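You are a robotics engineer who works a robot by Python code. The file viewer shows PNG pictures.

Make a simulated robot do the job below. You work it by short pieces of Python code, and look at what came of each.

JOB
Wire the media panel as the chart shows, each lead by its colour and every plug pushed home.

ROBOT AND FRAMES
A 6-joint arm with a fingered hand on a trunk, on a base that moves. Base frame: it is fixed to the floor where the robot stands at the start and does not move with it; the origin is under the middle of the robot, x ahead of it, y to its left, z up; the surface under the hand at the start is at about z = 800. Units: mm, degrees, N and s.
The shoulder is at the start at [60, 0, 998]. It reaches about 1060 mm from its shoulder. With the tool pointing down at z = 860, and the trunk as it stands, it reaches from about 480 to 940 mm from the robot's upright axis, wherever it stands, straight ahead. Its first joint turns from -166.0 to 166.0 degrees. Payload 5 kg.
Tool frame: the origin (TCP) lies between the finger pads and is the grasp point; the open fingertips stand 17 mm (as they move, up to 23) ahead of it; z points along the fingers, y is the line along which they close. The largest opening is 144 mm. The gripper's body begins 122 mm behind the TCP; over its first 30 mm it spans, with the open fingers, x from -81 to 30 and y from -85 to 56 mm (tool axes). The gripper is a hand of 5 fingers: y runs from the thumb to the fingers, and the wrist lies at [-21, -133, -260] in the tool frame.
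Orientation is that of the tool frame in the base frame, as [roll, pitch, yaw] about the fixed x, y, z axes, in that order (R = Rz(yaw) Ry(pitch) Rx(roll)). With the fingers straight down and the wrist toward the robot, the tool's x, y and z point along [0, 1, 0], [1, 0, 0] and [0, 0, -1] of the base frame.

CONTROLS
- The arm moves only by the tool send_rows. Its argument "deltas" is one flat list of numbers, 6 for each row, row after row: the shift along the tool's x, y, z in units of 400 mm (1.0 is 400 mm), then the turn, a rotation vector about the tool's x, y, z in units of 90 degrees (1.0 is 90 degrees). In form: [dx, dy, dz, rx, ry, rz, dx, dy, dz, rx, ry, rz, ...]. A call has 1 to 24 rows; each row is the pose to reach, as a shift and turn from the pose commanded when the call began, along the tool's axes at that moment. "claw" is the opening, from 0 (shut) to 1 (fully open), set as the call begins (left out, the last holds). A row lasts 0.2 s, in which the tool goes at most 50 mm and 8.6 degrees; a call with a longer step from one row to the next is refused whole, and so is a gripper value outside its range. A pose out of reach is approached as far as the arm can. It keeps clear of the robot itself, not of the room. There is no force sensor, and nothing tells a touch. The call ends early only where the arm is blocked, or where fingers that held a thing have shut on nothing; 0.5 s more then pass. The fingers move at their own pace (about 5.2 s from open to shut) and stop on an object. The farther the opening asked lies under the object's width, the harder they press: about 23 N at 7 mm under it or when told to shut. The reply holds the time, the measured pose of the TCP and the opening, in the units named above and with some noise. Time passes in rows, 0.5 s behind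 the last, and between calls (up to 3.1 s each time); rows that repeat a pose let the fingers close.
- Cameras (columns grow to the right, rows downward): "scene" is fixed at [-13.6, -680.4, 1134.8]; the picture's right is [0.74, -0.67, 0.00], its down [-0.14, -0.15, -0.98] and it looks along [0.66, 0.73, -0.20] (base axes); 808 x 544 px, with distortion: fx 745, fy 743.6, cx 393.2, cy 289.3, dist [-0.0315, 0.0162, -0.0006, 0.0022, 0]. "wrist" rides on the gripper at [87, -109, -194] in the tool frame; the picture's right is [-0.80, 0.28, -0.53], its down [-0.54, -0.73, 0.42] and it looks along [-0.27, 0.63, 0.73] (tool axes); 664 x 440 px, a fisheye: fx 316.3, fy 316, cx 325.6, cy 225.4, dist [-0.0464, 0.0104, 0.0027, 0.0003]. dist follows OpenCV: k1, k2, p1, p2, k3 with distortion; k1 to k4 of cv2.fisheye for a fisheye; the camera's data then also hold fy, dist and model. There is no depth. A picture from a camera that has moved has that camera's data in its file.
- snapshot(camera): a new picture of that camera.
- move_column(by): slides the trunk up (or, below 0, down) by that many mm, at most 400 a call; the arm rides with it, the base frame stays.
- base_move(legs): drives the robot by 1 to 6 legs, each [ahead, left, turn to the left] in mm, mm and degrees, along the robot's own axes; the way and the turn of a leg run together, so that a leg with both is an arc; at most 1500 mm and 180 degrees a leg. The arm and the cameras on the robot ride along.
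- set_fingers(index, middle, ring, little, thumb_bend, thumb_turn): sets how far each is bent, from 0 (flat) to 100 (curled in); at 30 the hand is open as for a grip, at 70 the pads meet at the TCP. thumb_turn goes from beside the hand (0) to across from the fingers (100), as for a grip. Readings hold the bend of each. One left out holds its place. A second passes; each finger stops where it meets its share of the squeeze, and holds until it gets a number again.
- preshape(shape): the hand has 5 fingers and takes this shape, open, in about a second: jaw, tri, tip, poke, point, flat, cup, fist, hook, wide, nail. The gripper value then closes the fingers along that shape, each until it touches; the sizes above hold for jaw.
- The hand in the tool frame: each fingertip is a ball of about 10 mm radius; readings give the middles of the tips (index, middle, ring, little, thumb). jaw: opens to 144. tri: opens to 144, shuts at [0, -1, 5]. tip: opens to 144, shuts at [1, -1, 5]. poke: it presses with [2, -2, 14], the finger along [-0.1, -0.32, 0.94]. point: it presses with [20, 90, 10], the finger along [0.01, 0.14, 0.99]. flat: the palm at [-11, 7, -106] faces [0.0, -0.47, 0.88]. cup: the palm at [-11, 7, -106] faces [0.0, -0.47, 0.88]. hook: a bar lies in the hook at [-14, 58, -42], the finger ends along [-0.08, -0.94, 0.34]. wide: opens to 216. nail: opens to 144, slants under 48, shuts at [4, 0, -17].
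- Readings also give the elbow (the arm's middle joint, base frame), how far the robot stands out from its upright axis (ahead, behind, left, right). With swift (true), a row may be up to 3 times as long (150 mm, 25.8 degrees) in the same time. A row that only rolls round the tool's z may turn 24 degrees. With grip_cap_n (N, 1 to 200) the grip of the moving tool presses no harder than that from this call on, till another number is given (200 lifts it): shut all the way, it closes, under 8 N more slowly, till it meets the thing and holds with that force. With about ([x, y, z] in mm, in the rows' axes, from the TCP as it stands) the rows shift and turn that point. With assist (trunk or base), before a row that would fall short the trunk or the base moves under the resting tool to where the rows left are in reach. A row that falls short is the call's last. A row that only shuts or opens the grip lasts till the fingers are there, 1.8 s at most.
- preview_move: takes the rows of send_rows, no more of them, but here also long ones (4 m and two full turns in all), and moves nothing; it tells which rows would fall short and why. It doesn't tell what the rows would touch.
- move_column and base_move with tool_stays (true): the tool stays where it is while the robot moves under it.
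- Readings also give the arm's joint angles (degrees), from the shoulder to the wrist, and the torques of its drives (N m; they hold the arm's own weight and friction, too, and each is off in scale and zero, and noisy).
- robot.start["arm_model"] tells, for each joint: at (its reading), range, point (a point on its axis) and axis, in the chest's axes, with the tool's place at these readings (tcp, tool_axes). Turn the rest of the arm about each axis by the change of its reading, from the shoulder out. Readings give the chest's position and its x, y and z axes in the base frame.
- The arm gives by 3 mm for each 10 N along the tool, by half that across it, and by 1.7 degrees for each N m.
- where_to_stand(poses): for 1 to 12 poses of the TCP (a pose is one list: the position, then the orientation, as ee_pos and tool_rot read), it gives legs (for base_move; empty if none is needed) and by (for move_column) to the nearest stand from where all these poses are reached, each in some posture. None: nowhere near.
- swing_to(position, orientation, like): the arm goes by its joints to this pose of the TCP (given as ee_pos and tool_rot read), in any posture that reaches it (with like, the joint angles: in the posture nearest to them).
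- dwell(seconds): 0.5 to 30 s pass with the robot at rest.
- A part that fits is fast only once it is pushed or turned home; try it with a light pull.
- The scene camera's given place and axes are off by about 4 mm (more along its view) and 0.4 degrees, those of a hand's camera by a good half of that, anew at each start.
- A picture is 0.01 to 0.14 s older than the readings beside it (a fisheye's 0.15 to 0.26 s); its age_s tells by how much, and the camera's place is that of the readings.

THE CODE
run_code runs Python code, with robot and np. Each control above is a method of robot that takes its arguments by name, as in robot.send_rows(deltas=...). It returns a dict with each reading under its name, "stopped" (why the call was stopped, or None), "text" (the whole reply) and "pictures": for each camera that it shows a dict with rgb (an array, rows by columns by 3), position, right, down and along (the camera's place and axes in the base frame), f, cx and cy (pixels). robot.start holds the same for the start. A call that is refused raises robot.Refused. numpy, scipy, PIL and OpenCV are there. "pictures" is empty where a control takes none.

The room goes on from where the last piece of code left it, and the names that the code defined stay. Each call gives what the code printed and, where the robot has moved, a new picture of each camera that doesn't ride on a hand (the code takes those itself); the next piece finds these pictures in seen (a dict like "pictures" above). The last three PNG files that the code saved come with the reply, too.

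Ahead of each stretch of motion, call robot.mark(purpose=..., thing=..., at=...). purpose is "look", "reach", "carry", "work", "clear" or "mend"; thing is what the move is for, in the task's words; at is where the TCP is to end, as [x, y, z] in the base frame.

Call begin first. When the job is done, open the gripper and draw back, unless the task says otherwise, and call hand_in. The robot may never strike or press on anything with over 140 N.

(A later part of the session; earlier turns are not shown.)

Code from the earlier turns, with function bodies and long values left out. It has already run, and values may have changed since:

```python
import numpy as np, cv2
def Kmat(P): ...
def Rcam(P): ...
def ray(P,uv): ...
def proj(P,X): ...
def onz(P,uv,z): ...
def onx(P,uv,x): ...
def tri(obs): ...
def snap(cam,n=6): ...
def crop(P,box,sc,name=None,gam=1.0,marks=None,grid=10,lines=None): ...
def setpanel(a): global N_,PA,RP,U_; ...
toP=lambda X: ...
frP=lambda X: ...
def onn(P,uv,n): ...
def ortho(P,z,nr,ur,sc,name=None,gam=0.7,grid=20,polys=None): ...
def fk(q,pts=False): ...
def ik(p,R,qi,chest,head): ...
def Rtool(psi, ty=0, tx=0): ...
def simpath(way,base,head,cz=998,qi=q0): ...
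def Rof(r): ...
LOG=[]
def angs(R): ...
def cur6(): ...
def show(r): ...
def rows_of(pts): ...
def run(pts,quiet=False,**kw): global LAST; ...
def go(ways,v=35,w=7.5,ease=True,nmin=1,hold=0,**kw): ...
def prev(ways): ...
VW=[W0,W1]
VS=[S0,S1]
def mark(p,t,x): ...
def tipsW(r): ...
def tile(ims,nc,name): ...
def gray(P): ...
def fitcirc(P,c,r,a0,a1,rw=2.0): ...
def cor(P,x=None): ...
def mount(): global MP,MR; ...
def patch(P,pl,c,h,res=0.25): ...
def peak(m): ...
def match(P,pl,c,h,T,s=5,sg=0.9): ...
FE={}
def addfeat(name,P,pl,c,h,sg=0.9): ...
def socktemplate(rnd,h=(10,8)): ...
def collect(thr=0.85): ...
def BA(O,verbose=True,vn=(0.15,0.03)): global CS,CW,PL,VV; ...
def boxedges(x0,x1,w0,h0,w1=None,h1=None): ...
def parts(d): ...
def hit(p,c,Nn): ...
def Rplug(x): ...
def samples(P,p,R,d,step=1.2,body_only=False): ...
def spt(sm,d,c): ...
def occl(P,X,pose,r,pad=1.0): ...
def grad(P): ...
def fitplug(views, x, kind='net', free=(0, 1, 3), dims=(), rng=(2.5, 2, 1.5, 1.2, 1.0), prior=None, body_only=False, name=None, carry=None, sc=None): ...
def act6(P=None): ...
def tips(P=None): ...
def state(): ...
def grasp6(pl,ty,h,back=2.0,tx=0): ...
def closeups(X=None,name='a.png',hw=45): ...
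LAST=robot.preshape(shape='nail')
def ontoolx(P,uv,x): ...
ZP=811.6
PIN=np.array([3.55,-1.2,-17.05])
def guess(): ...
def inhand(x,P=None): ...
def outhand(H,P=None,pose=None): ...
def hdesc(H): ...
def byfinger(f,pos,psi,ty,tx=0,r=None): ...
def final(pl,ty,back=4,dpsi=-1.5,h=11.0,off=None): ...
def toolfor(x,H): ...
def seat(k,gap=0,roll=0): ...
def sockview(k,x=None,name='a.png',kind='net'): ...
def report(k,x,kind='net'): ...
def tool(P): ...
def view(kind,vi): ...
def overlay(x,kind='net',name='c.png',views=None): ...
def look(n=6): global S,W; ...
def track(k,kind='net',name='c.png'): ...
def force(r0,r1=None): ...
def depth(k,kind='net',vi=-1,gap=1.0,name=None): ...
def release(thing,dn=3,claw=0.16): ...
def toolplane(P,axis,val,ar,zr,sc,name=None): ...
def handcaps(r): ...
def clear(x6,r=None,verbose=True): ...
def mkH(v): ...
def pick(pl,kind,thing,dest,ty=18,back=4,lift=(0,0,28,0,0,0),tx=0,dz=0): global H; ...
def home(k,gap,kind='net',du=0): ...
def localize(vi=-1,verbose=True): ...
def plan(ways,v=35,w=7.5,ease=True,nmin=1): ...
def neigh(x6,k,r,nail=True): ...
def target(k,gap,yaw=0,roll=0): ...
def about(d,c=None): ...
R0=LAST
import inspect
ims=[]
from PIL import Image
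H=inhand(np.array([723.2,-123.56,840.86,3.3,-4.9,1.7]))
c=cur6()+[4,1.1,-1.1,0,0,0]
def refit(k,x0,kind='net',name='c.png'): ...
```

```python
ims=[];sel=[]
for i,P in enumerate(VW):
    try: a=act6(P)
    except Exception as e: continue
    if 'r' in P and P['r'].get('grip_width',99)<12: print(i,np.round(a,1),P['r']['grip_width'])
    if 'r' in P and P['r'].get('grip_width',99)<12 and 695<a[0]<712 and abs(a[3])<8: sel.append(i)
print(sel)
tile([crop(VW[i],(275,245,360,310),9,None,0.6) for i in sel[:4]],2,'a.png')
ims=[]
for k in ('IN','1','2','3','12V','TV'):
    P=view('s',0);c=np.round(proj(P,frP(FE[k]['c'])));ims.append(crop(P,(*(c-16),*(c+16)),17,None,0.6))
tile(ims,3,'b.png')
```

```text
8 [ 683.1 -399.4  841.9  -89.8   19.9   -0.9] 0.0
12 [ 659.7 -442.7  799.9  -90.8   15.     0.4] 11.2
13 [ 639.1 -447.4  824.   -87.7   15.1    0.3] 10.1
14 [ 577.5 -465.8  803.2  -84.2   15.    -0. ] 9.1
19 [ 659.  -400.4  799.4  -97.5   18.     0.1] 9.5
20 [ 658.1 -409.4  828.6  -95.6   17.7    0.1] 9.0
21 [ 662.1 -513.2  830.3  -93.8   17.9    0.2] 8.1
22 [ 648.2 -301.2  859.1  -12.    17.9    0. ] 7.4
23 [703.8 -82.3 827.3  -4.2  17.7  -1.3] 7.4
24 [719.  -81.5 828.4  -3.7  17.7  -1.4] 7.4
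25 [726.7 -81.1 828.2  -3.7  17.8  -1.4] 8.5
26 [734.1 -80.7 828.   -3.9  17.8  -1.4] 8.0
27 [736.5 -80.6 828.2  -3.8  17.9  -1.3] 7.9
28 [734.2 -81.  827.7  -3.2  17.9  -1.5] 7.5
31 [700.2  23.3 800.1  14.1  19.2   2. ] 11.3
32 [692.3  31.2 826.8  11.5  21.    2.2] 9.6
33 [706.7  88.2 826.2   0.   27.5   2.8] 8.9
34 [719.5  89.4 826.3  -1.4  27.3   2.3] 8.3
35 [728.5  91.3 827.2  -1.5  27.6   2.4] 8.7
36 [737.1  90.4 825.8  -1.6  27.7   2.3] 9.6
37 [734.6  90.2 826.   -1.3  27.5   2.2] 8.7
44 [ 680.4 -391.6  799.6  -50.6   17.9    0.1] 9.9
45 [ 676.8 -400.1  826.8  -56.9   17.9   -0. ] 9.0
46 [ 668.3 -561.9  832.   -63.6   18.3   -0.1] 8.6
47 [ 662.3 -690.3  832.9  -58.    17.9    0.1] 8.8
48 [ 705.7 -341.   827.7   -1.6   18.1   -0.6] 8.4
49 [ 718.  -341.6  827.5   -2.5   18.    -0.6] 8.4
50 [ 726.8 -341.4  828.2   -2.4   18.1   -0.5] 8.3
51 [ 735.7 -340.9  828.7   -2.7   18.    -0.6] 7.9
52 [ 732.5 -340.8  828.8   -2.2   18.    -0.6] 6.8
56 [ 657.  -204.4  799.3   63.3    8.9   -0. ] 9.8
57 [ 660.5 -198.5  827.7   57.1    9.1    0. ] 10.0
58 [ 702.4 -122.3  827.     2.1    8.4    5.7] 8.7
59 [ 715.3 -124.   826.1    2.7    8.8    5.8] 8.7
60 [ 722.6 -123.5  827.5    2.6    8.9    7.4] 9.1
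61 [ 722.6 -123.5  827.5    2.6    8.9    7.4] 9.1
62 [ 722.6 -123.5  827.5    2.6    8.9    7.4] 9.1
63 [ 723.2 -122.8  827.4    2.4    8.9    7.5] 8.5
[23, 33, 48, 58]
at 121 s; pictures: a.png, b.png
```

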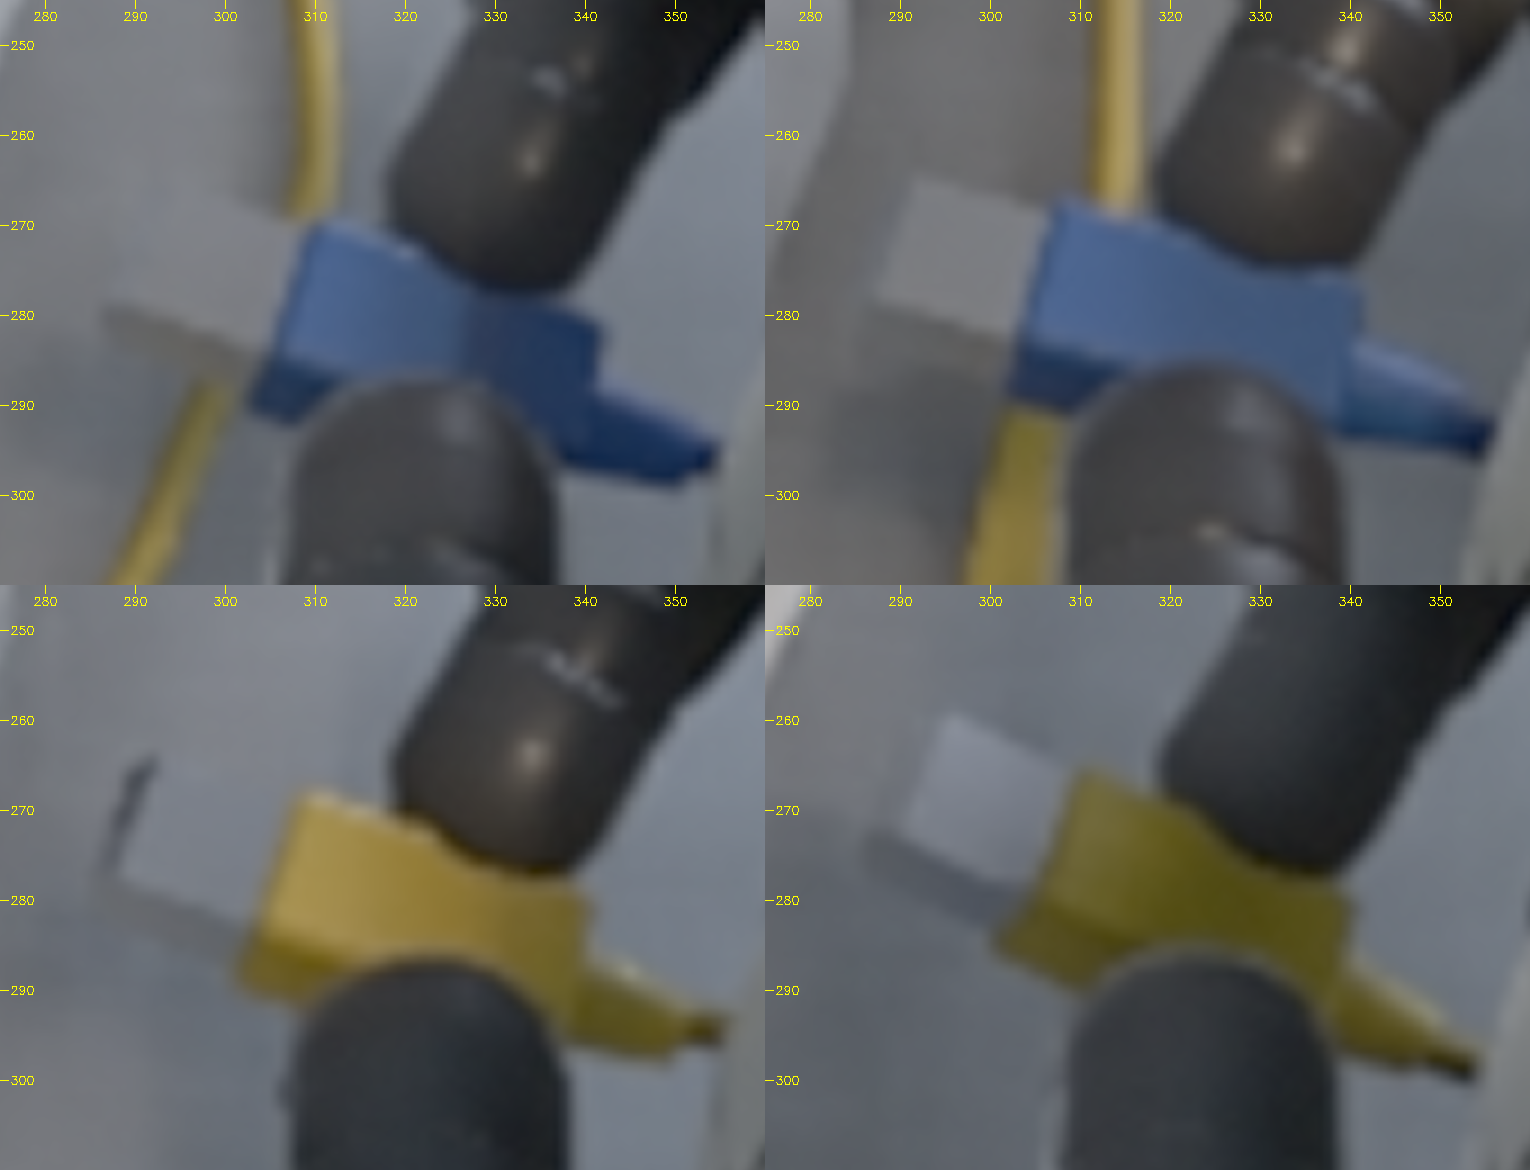

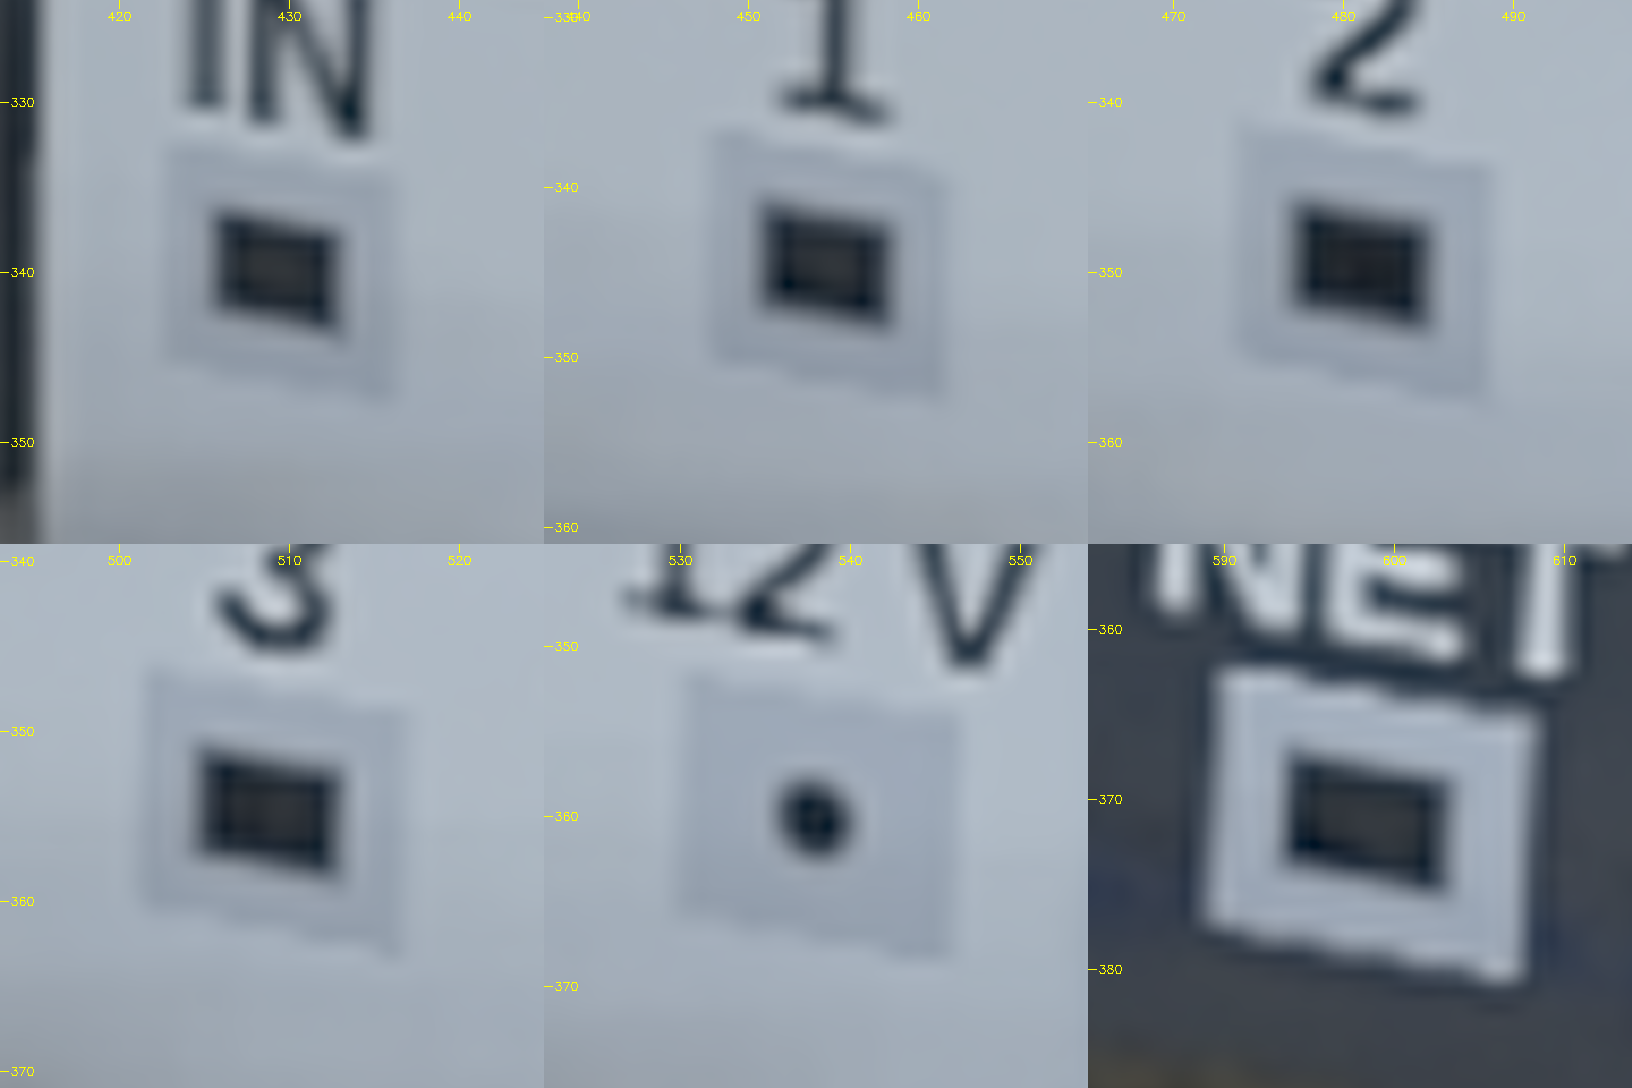

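```python
H=mkH([2.3,-1.4,-13.0,0.5,-12,-1])
c1=cur6()+[-3.5,-0.3,0.6,0,0,0];c2=about([0.3,0,0,0.5,5,-3.7],c1);c3=c2+[2.2,0,0,0,0,0]
for c in (c1,c2,c3): print(c,neigh(c+[-1,-1.4,0,0,0,0],'IN',LAST))
mark('mend','yellow plug into ROUTER 1',c3)
run([c1,(c1+c2)/2,c2,(c2+c3)/2,c3]);look();state();force(R0)
x=refit('1',outhand(H));print(neigh(act6(),'IN',LAST))
```

```text
[ 724.05 -121.32  826.69    2.51    8.56    7.53] [0.07 2.25 6.61]
[ 725.54 -122.12  826.72    3.01   13.56    3.83] [-2.2  -1.43  6.75]
[ 727.74 -122.12  826.72    3.01   13.56    3.83] [-2.77 -1.83  4.55]
stopped None t 122.8 meas [ 723.04 -124.65  828.3 ] [ 3.15 13.63  3.89] cmd [ 727.74 -122.12  826.72    3.01   13.56    3.83] w 8.3
  idx [5.5, 13.7, -16.4] thumb [2.3, -16.3, -18.1] q [-31.5, 15.4, 0.0, 98.4, -61.6, 81.8, 102.5] tau [-0.78, -23.66, -0.22, -15.2, -2.21, -2.45, 0.26] cz 883.2
act [ 724.6  -123.93  827.56    3.15   13.63    3.98] act-cmd [-3.14 -1.82  0.84  0.14  0.07  0.16] tips [ 726.89 -138.7   843.8   721.75 -109.07  846.78]
force on world (n,u,z) [ 8.14  2.2  -2.91]
fit [ 723.59 -123.62  840.8     4.17    1.66    2.87] {} sd [0.13 0.1  0.62] n [21] rms 0.87
fit [ 723.43 -123.47  840.74    3.09   -2.35    5.79] {} sd [0.16 0.17 0.28 1.   2.01 1.77] n [39, 18] rms 0.67
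plug [ 723.43 -123.47  840.74    3.09   -2.35    5.79] tip - socket [ 2.68 -0.24 -0.06] centre - seat [-10.77  -1.63   1.01]
inhand [  1.98  -1.44 -13.01  -0.23 -15.97   1.75]
[-1.2  -0.38  6.63]
at 123 s; pictures: scene, c.png
```

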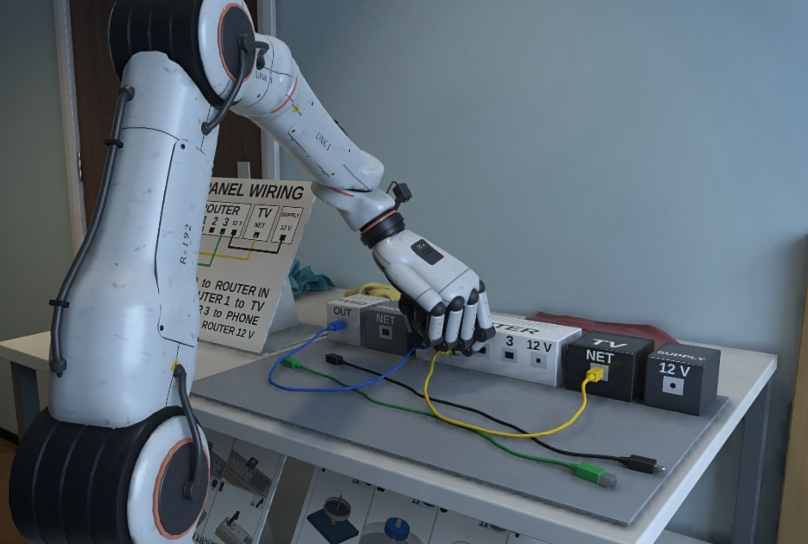

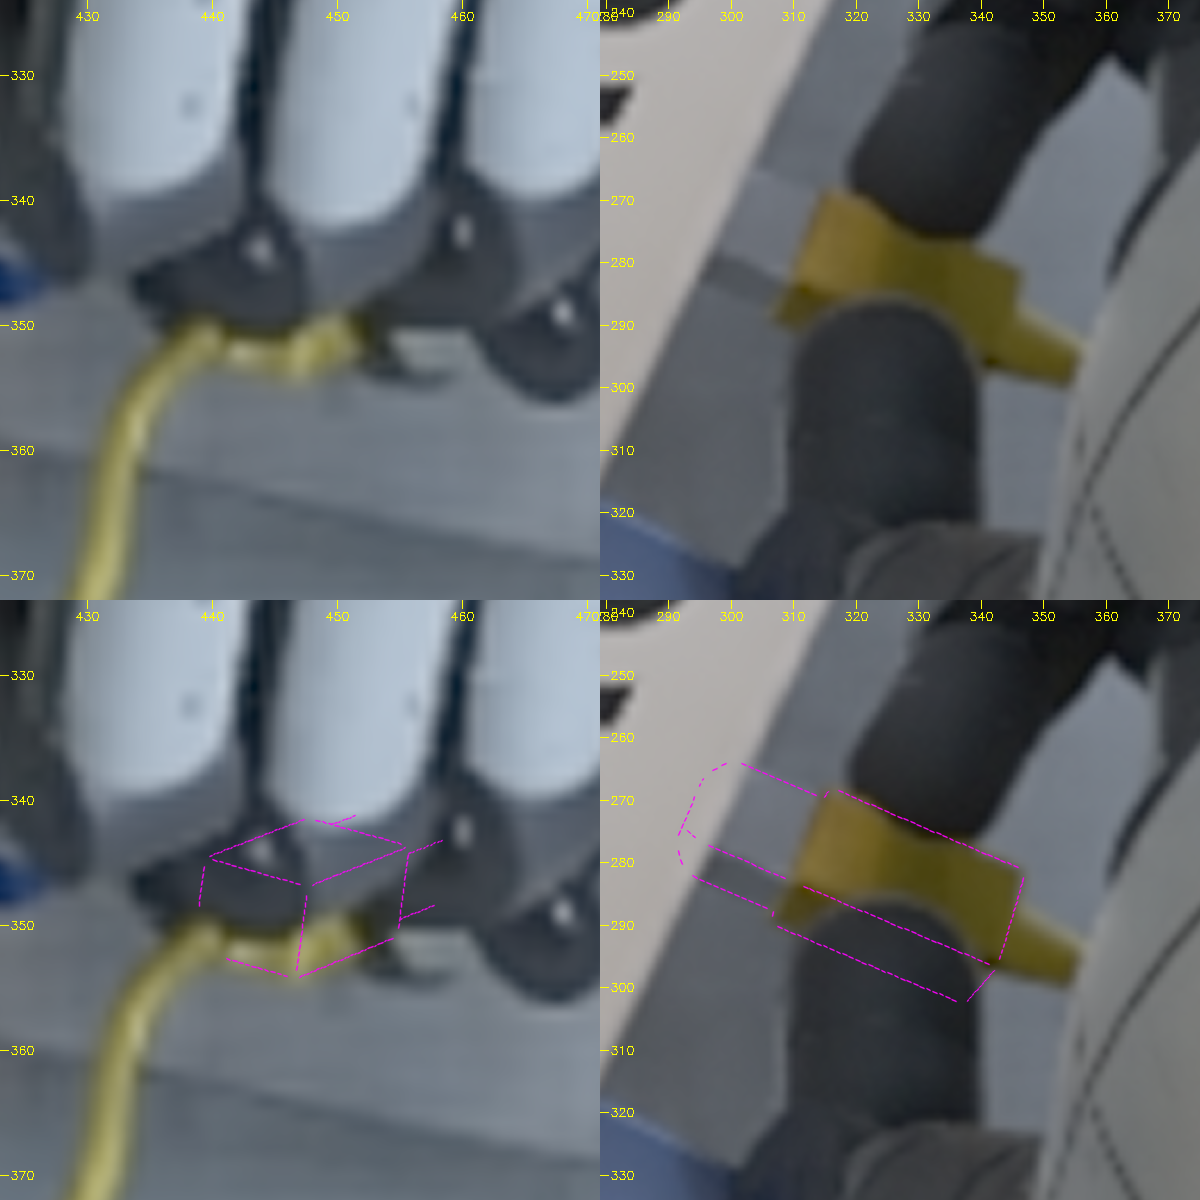

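```python
rr=dict(LAST);rr['fingertips']=[[4.8,13.5,-16.3]]+LAST['fingertips'][1:4]+[[2.8,-16.8,-18.0]]
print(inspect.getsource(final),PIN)
for hx in (6,9,11.5,13):
  for ir in (2.5,-1):
    out=[]
    for yaw,roll in ((1.5,2),(3,3),(6,3),(9,3)):
        Ht=mkH([hx,-1.4,-12.5+ (hx-3.5)*np.tan(np.radians(15)),1.5,-15,ir])
        g=20
        while g>0 and neigh(toolfor(target('1',g,yaw,roll),Ht),'IN',rr)[:2].min()>-0.7: g-=0.5
        out.append(g)
    print(hx,ir,out)
tile([crop(VW[-1],(260,240,400,380),6,None,0.6),crop(VS[-1],(390,310,480,400),9.33,None,0.6)],2,'a.png')
```

```text
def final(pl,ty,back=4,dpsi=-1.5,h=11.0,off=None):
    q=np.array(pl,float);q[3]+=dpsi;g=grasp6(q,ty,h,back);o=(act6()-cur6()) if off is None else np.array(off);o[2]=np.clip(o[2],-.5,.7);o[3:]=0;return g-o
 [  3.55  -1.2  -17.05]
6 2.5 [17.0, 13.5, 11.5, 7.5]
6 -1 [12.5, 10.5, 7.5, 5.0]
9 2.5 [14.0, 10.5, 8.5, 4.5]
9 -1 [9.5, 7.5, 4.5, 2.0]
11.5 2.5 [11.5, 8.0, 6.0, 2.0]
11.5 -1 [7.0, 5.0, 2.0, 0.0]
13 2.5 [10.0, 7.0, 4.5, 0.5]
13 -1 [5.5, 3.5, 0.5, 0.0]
at 123 s; pictures: a.png
```

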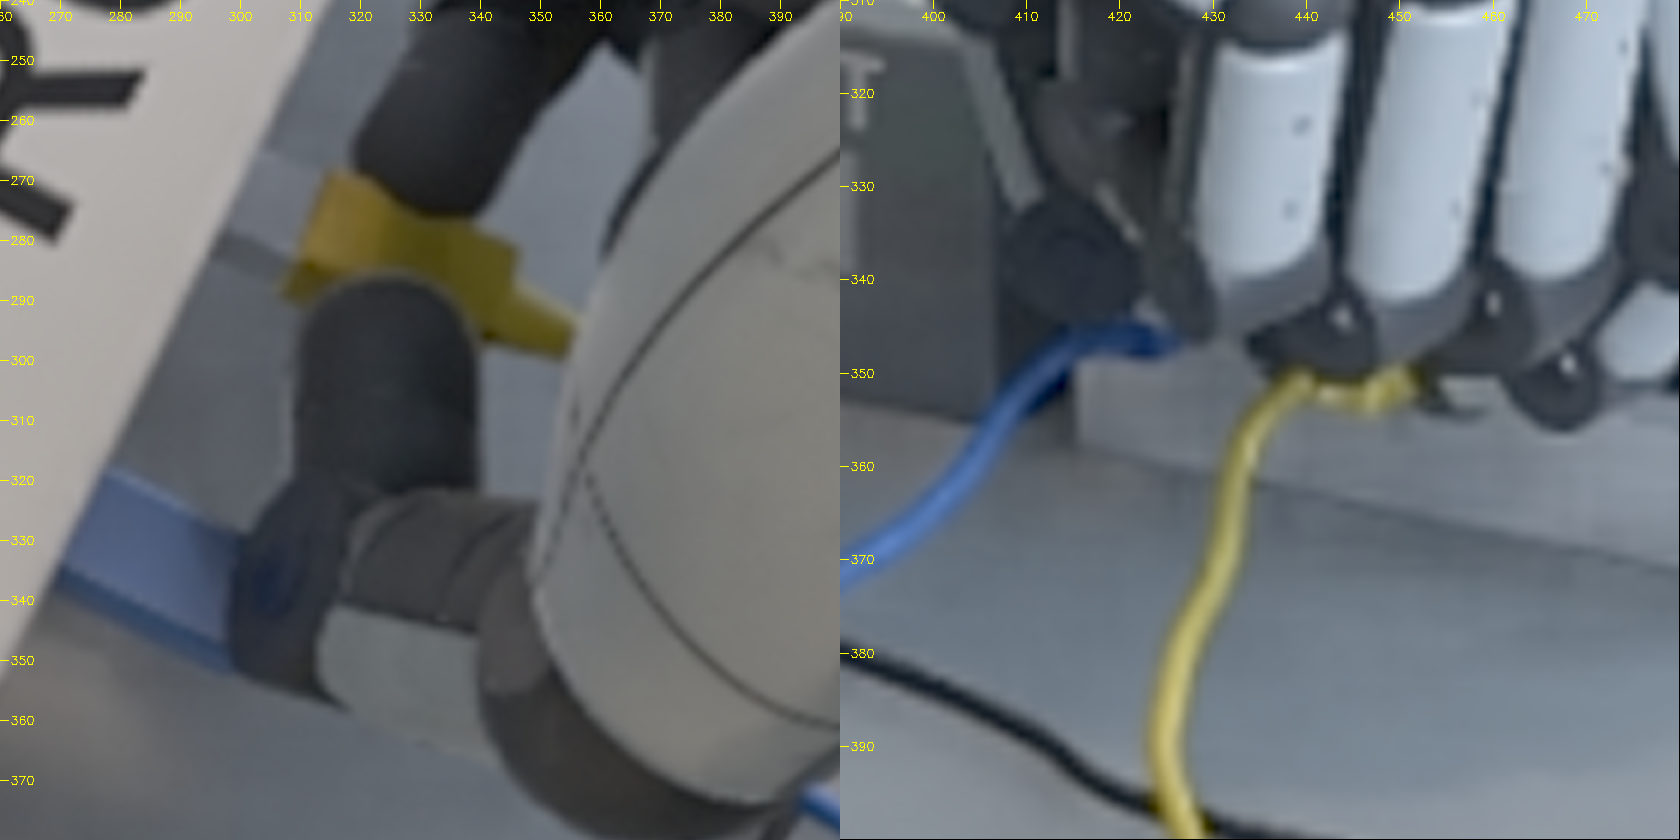

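```python
H=mkH([2.3,-1.4,-13.0,1.0,-15.5,2])
c0=cur6();c1=c0+[-14,-1,2,0,0,2];c2=c0+[-26,-20,-3,2,1,0]
cd=toolfor(np.array([692,-168,ZP+0.6,7,0,2.5]),H);c3=cd+[0,3,7,0,0,0]
print(cd)
for c in (c1,c2,c3,cd): print(neigh(c,'IN',LAST))
mark('mend','yellow plug, to grip it anew',cd)
go([c1,c2,c3,cd],v=14);look();state()
x=refit('1',outhand(H))
```

```text
[ 693.38 -169.09  799.04    6.04   15.49    0.77]
[ 6.41  6.44 17.51]
[17.62 13.36 28.68]
[38.77 33.35 36.86]
[42.53 37.17 36.86]
stopped None t 124.5 meas [ 692.55 -172.05  800.2 ] [ 6.15 15.4   0.87] cmd [ 693.38 -169.09  799.04    6.04   15.49    0.77] w 8.2
  idx [5.2, 13.7, -16.3] thumb [4.2, -17.7, -18.0] q [-28.7, 9.1, 0.0, 112.0, -64.8, 71.0, 109.5] tau [-0.19, -21.25, -0.28, -12.66, -2.05, -0.25, 0.0] cz 883.1
act [ 694.81 -170.24  801.76    6.34   15.59    0.99] act-cmd [ 1.44 -1.15  2.72  0.3   0.1   0.22] tips [ 696.98 -184.07  818.62  692.11 -153.05  820.53]
fit [ 694.39 -169.67  814.92    2.53    0.11    2.72] {} sd [0.25 0.37 2.17] n [21] rms 1.14
fit [ 694.56 -169.72  814.36    5.62    7.38    5.71] {} sd [0.14 0.28 0.42 1.67 2.97 1.43] n [41, 14] rms 0.68
plug [ 694.56 -169.72  814.36    5.62    7.38    5.71] tip - socket [-26.48 -45.36 -22.05] centre - seat [-39.64 -47.88 -25.38]
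inhand [  3.19  -0.75 -12.18  -0.59  -8.2    4.55]
at 125 s; pictures: scene, c.png
```

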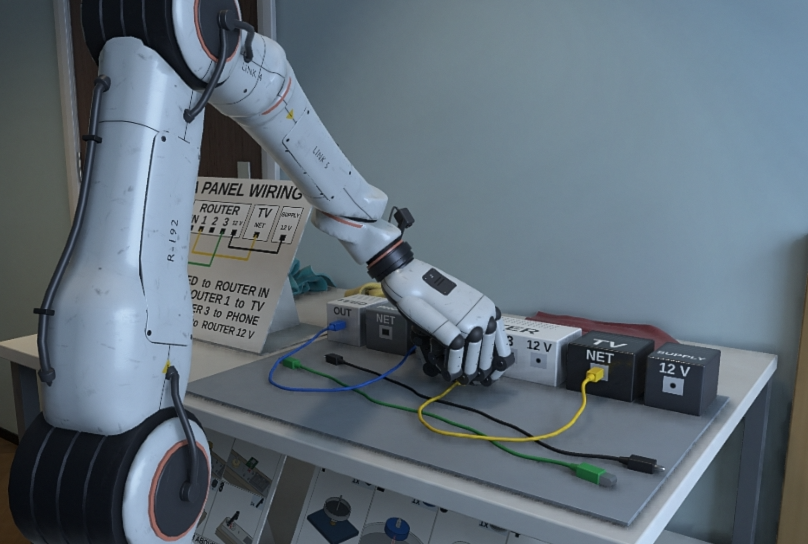

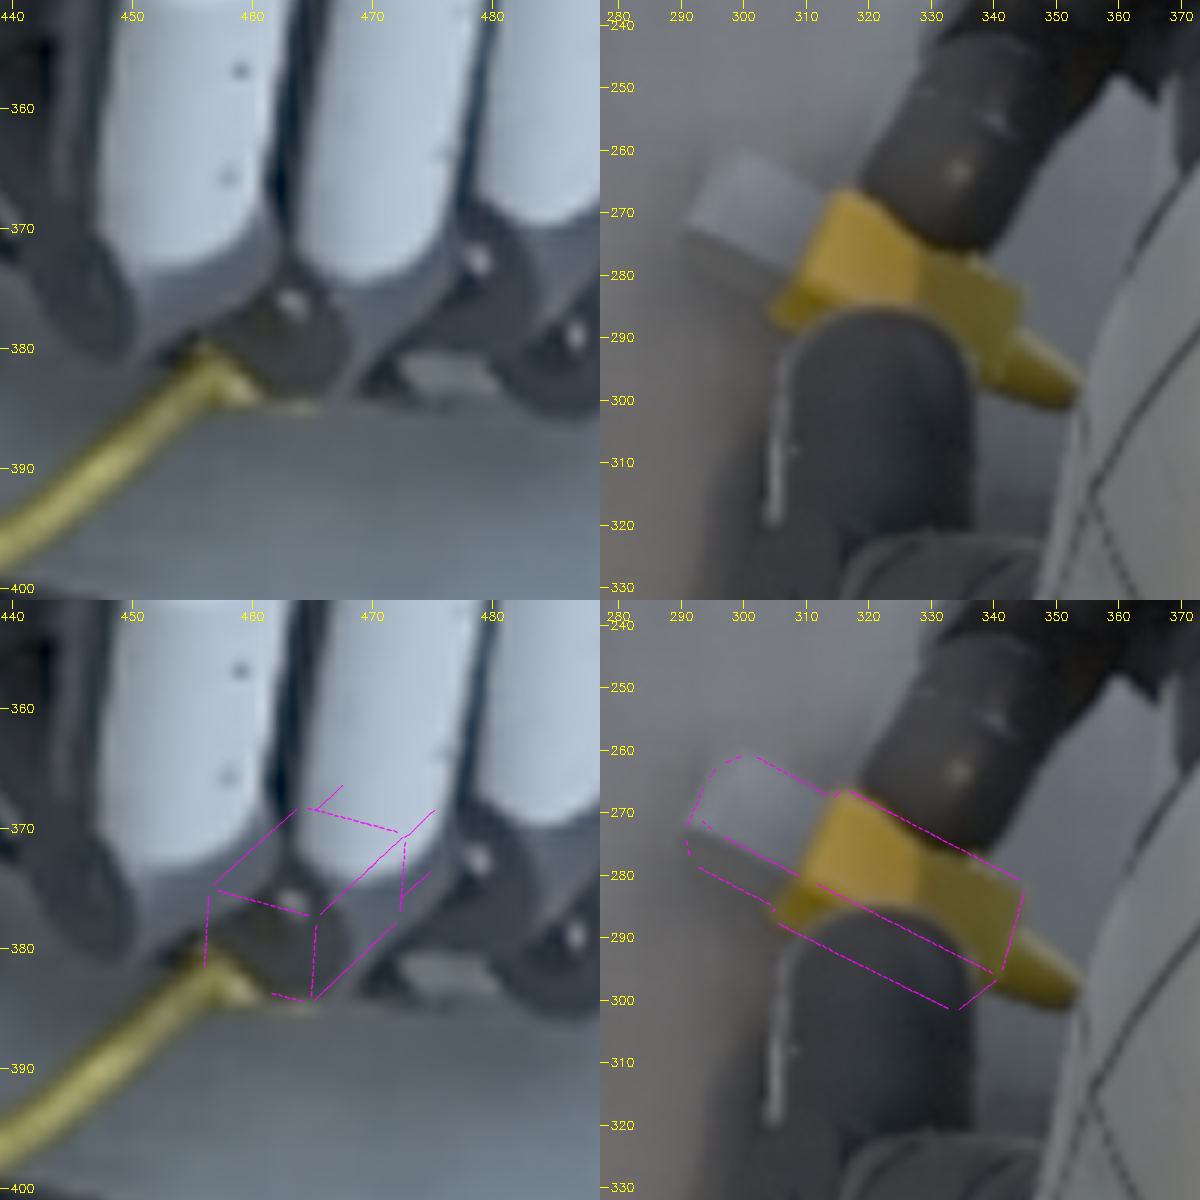

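```python
c=cur6();c1=c+[-10,-1.2,3.5,-1,-3,3.2]
mark('mend','yellow plug, to grip it anew',c1)
run([c,c,c,c+(c1-c)*[.3,.3,.8,.3,.3,.3],c1],claw=0.16);look();state()
pl,d=fitplug([view('w',-1)],[694.5,-169.7,ZP,7,0,0],'net',rng=(5,4,3,2,1.5,1),name='c.png')
print(hdesc(inhand(pl)));overlay(pl,'net','b.png')
```

```text
stopped None t 126.8 meas [ 682.61 -173.06  802.3 ] [ 5.18 12.63  3.9 ] cmd [ 683.38 -170.29  802.54    5.04   12.49    3.97] w 18.0
  idx [3.4, 19.8, -16.7] thumb [4.6, -17.3, -19.3] q [-27.1, 8.6, 0.0, 110.7, -60.3, 72.8, 103.8] tau [0.14, -20.69, 0.18, -13.18, -1.96, -0.32, 0.02] cz 883.0
act [ 683.34 -172.08  802.06    5.22   12.43    4.03] act-cmd [-0.04 -1.8  -0.48  0.19 -0.06  0.07] tips [ 684.97 -192.97  817.67  682.23 -156.26  823.07]
fit [ 698.4  -175.55  811.6     3.81    0.      0.  ] {} sd [0.31 0.09 0.93] n [36] rms 0.62
[ 16.45   4.14  -6.46  -1.45 -12.32  -4.34]
at 127 s; pictures: scene, c.png, b.png
```

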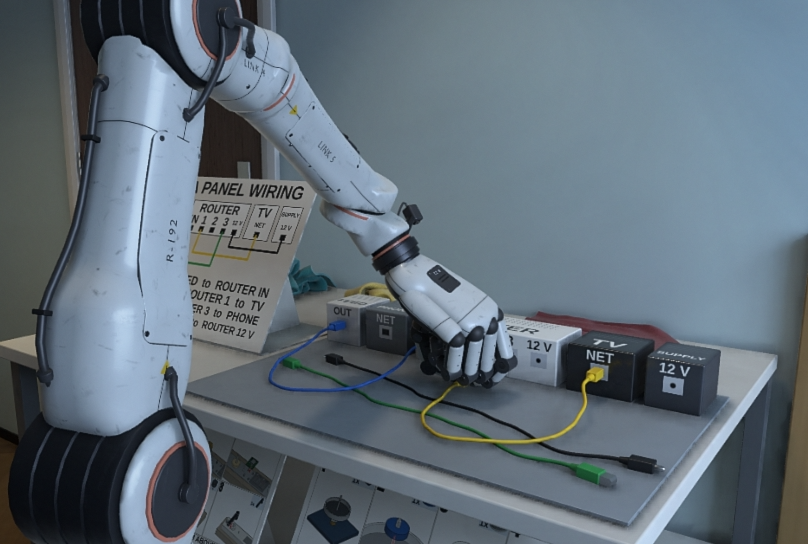

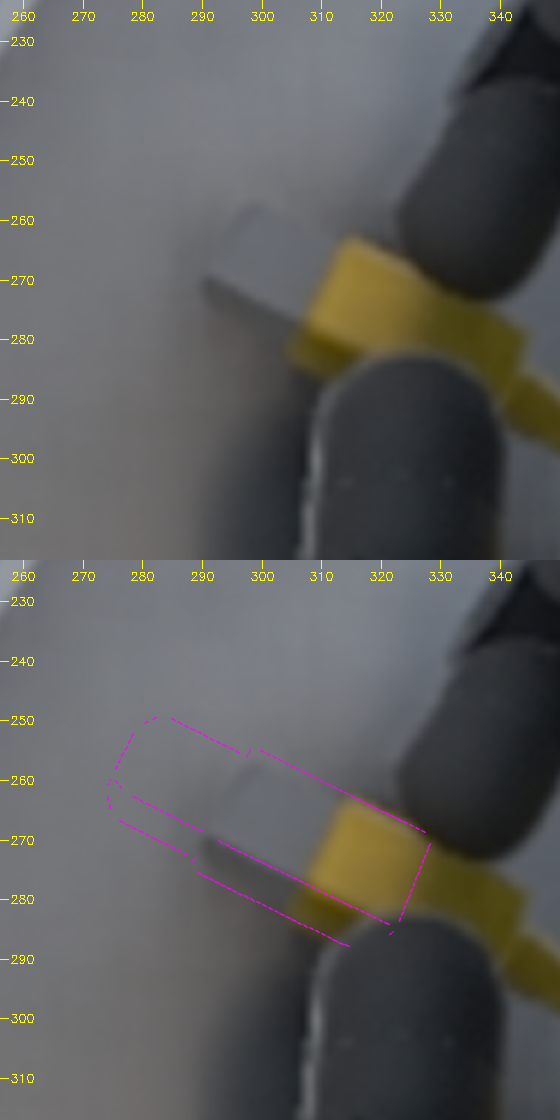

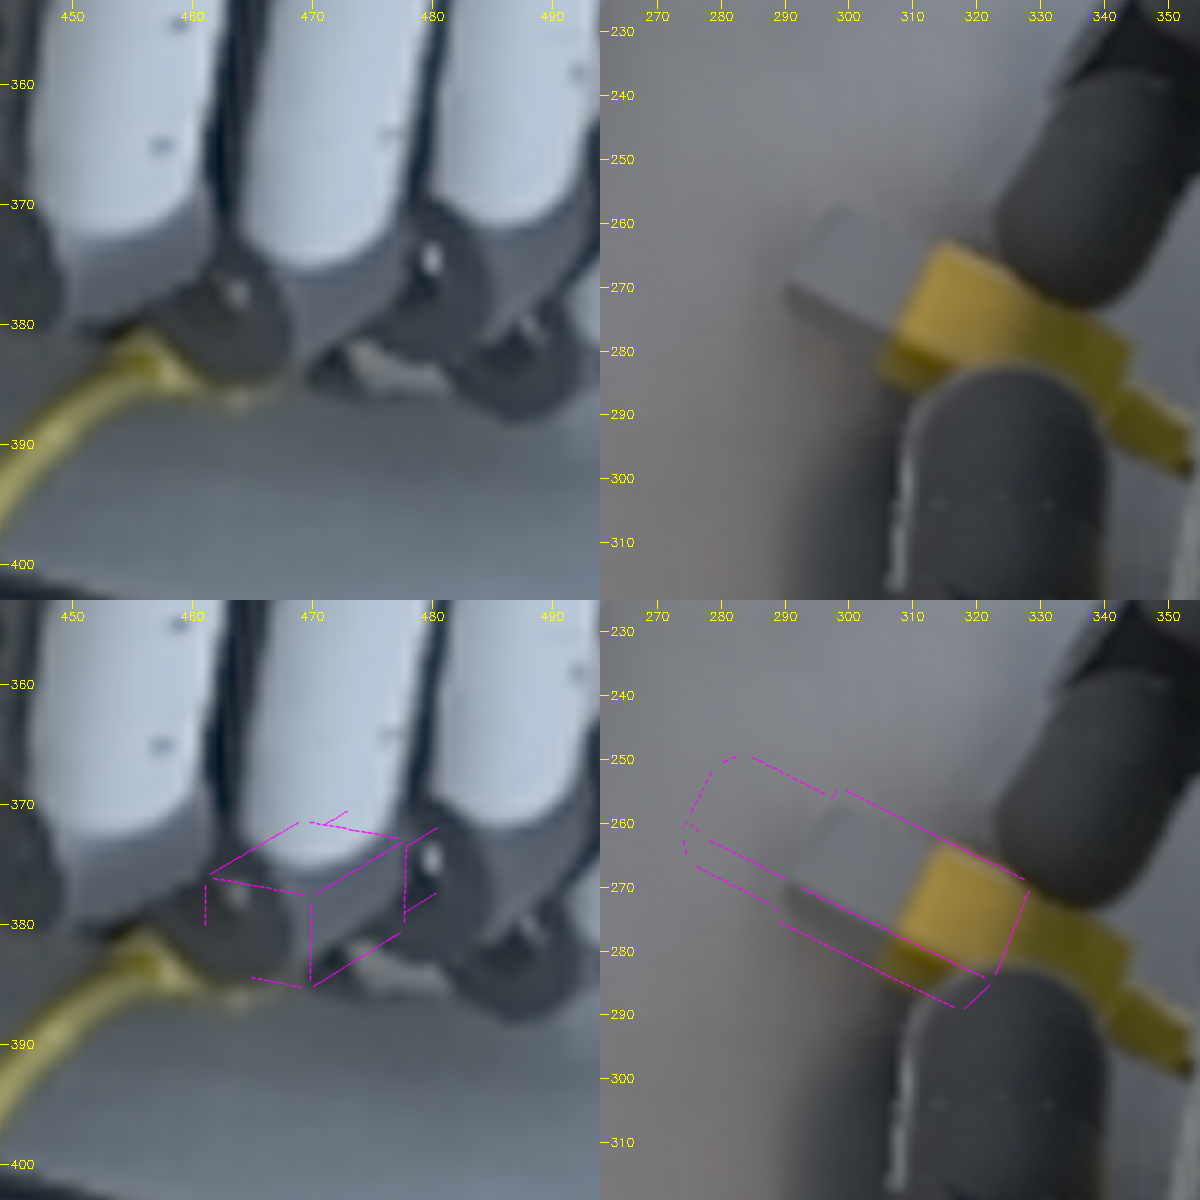

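```python
def settle(t=0.5):
    global LAST
    LAST=robot.dwell(seconds=t);show(LAST)
settle();look();state()
pl,d=fitplug([view('w',-1)],[685,-175.7,ZP,6,0,0],'net',rng=(4,3,2,1.5,1))
print(hdesc(inhand(pl)));overlay(pl,'net','b.png')
```

```text
stopped None t 127.4 meas [ 682.8 -173.1  802.3] [ 5.18 12.63  3.9 ] cmd [ 683.38 -170.29  802.54    5.04   12.49    3.97] w 22.4
  idx [1.9, 22.0, -15.6] thumb [2.9, -23.2, -17.9] q [-27.2, 8.6, 0.0, 110.7, -60.4, 72.9, 103.8] tau [0.34, -21.01, -0.06, -12.5, -1.93, -0.37, 0.04] cz 883.0
act [ 683.85 -172.07  801.98    5.29   12.47    4.  ] act-cmd [ 0.48 -1.79 -0.57  0.25 -0.02  0.03] tips [ 684.47 -195.15  816.05  680.81 -150.38  821.65]
fit [ 685.23 -174.92  811.6     0.86    0.      0.  ] {} sd [0.16 0.12 0.64] n [76] rms 0.95
[  3.2    2.28  -9.34  -4.51 -12.13  -4.96]
at 127 s; pictures: scene, b.png
```

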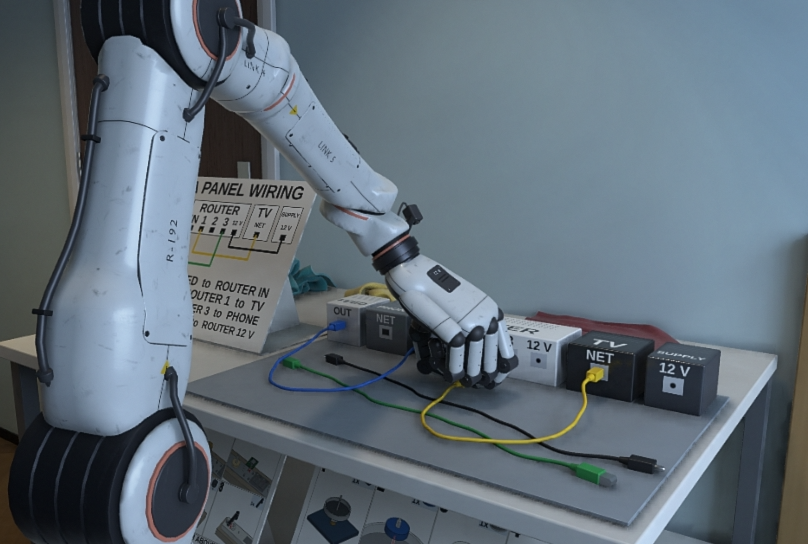

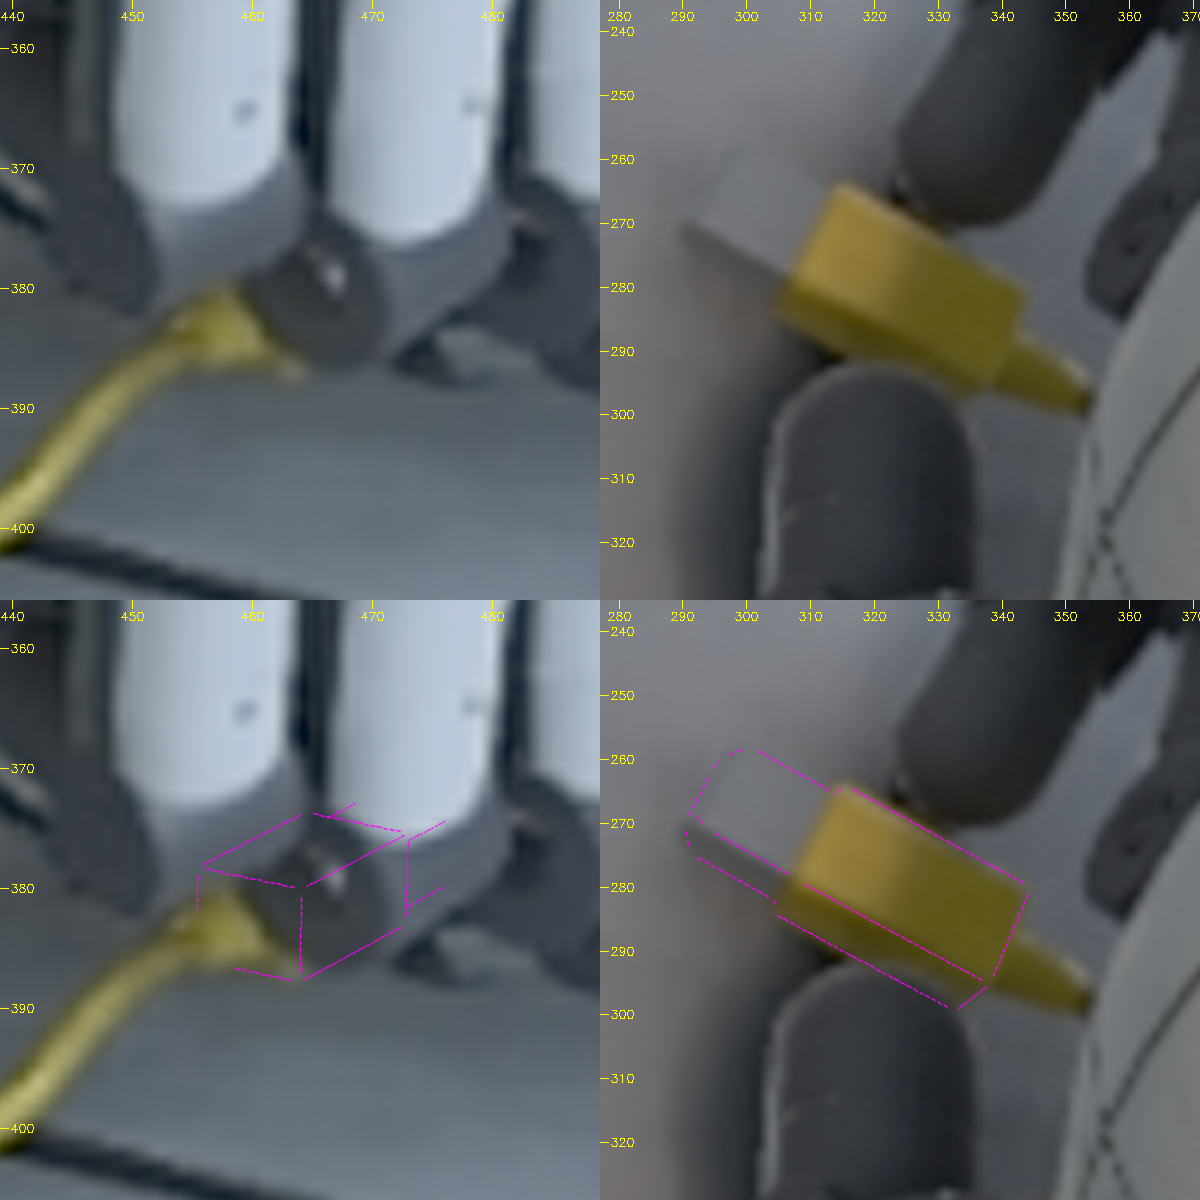

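```python
pl=np.array([685.2,-174.9,ZP,1.5,0,0])
mark('reach','yellow plug',final(pl,13,9))
x=pick(pl,'net','yellow plug to ROUTER 1',seat('1'),ty=13,back=9,tx=4,dz=0.8,lift=(10,24,28,0,0,0))
```

```text
grasp [ 676.1  -174.31  800.8     0.     13.      4.  ]
stopped None t 130.4 meas [ 675.47 -175.29  800.7 ] [ 0.25 12.93  4.09] cmd [ 676.1  -174.31  800.8    -0.     13.      4.  ] w 10.8
  idx [3.4, 13.1, -15.8] thumb [3.9, -17.1, -17.5] q [-27.5, 9.0, 0.0, 110.5, -60.7, 76.0, 107.1] tau [-0.05, -21.66, -0.16, -12.23, -1.96, -0.35, 0.0] cz 883.0
act [ 676.95 -175.43  800.31    0.28   12.91    4.09] act-cmd [ 0.85 -1.12 -0.49  0.28 -0.09  0.09] tips [ 676.8  -189.65  815.49  676.76 -159.65  819.41]
fit [ 685.22 -175.49  812.09    3.72   -0.16    1.86] {} sd [0.29 0.57 1.11 0.92 1.5  1.18] n [44] rms 0.66
inhand [ 10.7   -0.74  -9.62   3.52 -13.29  -1.44]
stopped None t 132.3 meas [ 685.89 -151.87  828.3 ] [ 0.22 12.83  4.  ] cmd [ 686.1  -150.31  828.8    -0.     13.      4.  ] w 10.8
  idx [3.4, 13.1, -15.8] thumb [3.9, -17.1, -17.5] q [-29.9, 9.8, 0.0, 105.3, -61.3, 82.0, 103.7] tau [0.47, -22.29, -0.24, -13.02, -1.93, -0.46, 0.0] cz 883.0
act [ 686.75 -151.81  828.79    0.25   12.81    4.04] act-cmd [ 0.65 -1.5  -0.01  0.25 -0.19  0.04] tips [ 686.62 -166.01  843.99  686.6  -136.01  847.88]
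fit [ 695.47 -151.58  840.8     3.15   -0.01    2.85] {} sd [0.19 0.28 0.56 0.93 1.51 0.98] n [53] rms 0.57
inhand [ 11.15  -1.03  -9.73   2.96 -13.01  -0.53]
at 132 s; pictures: scene, c.png
```

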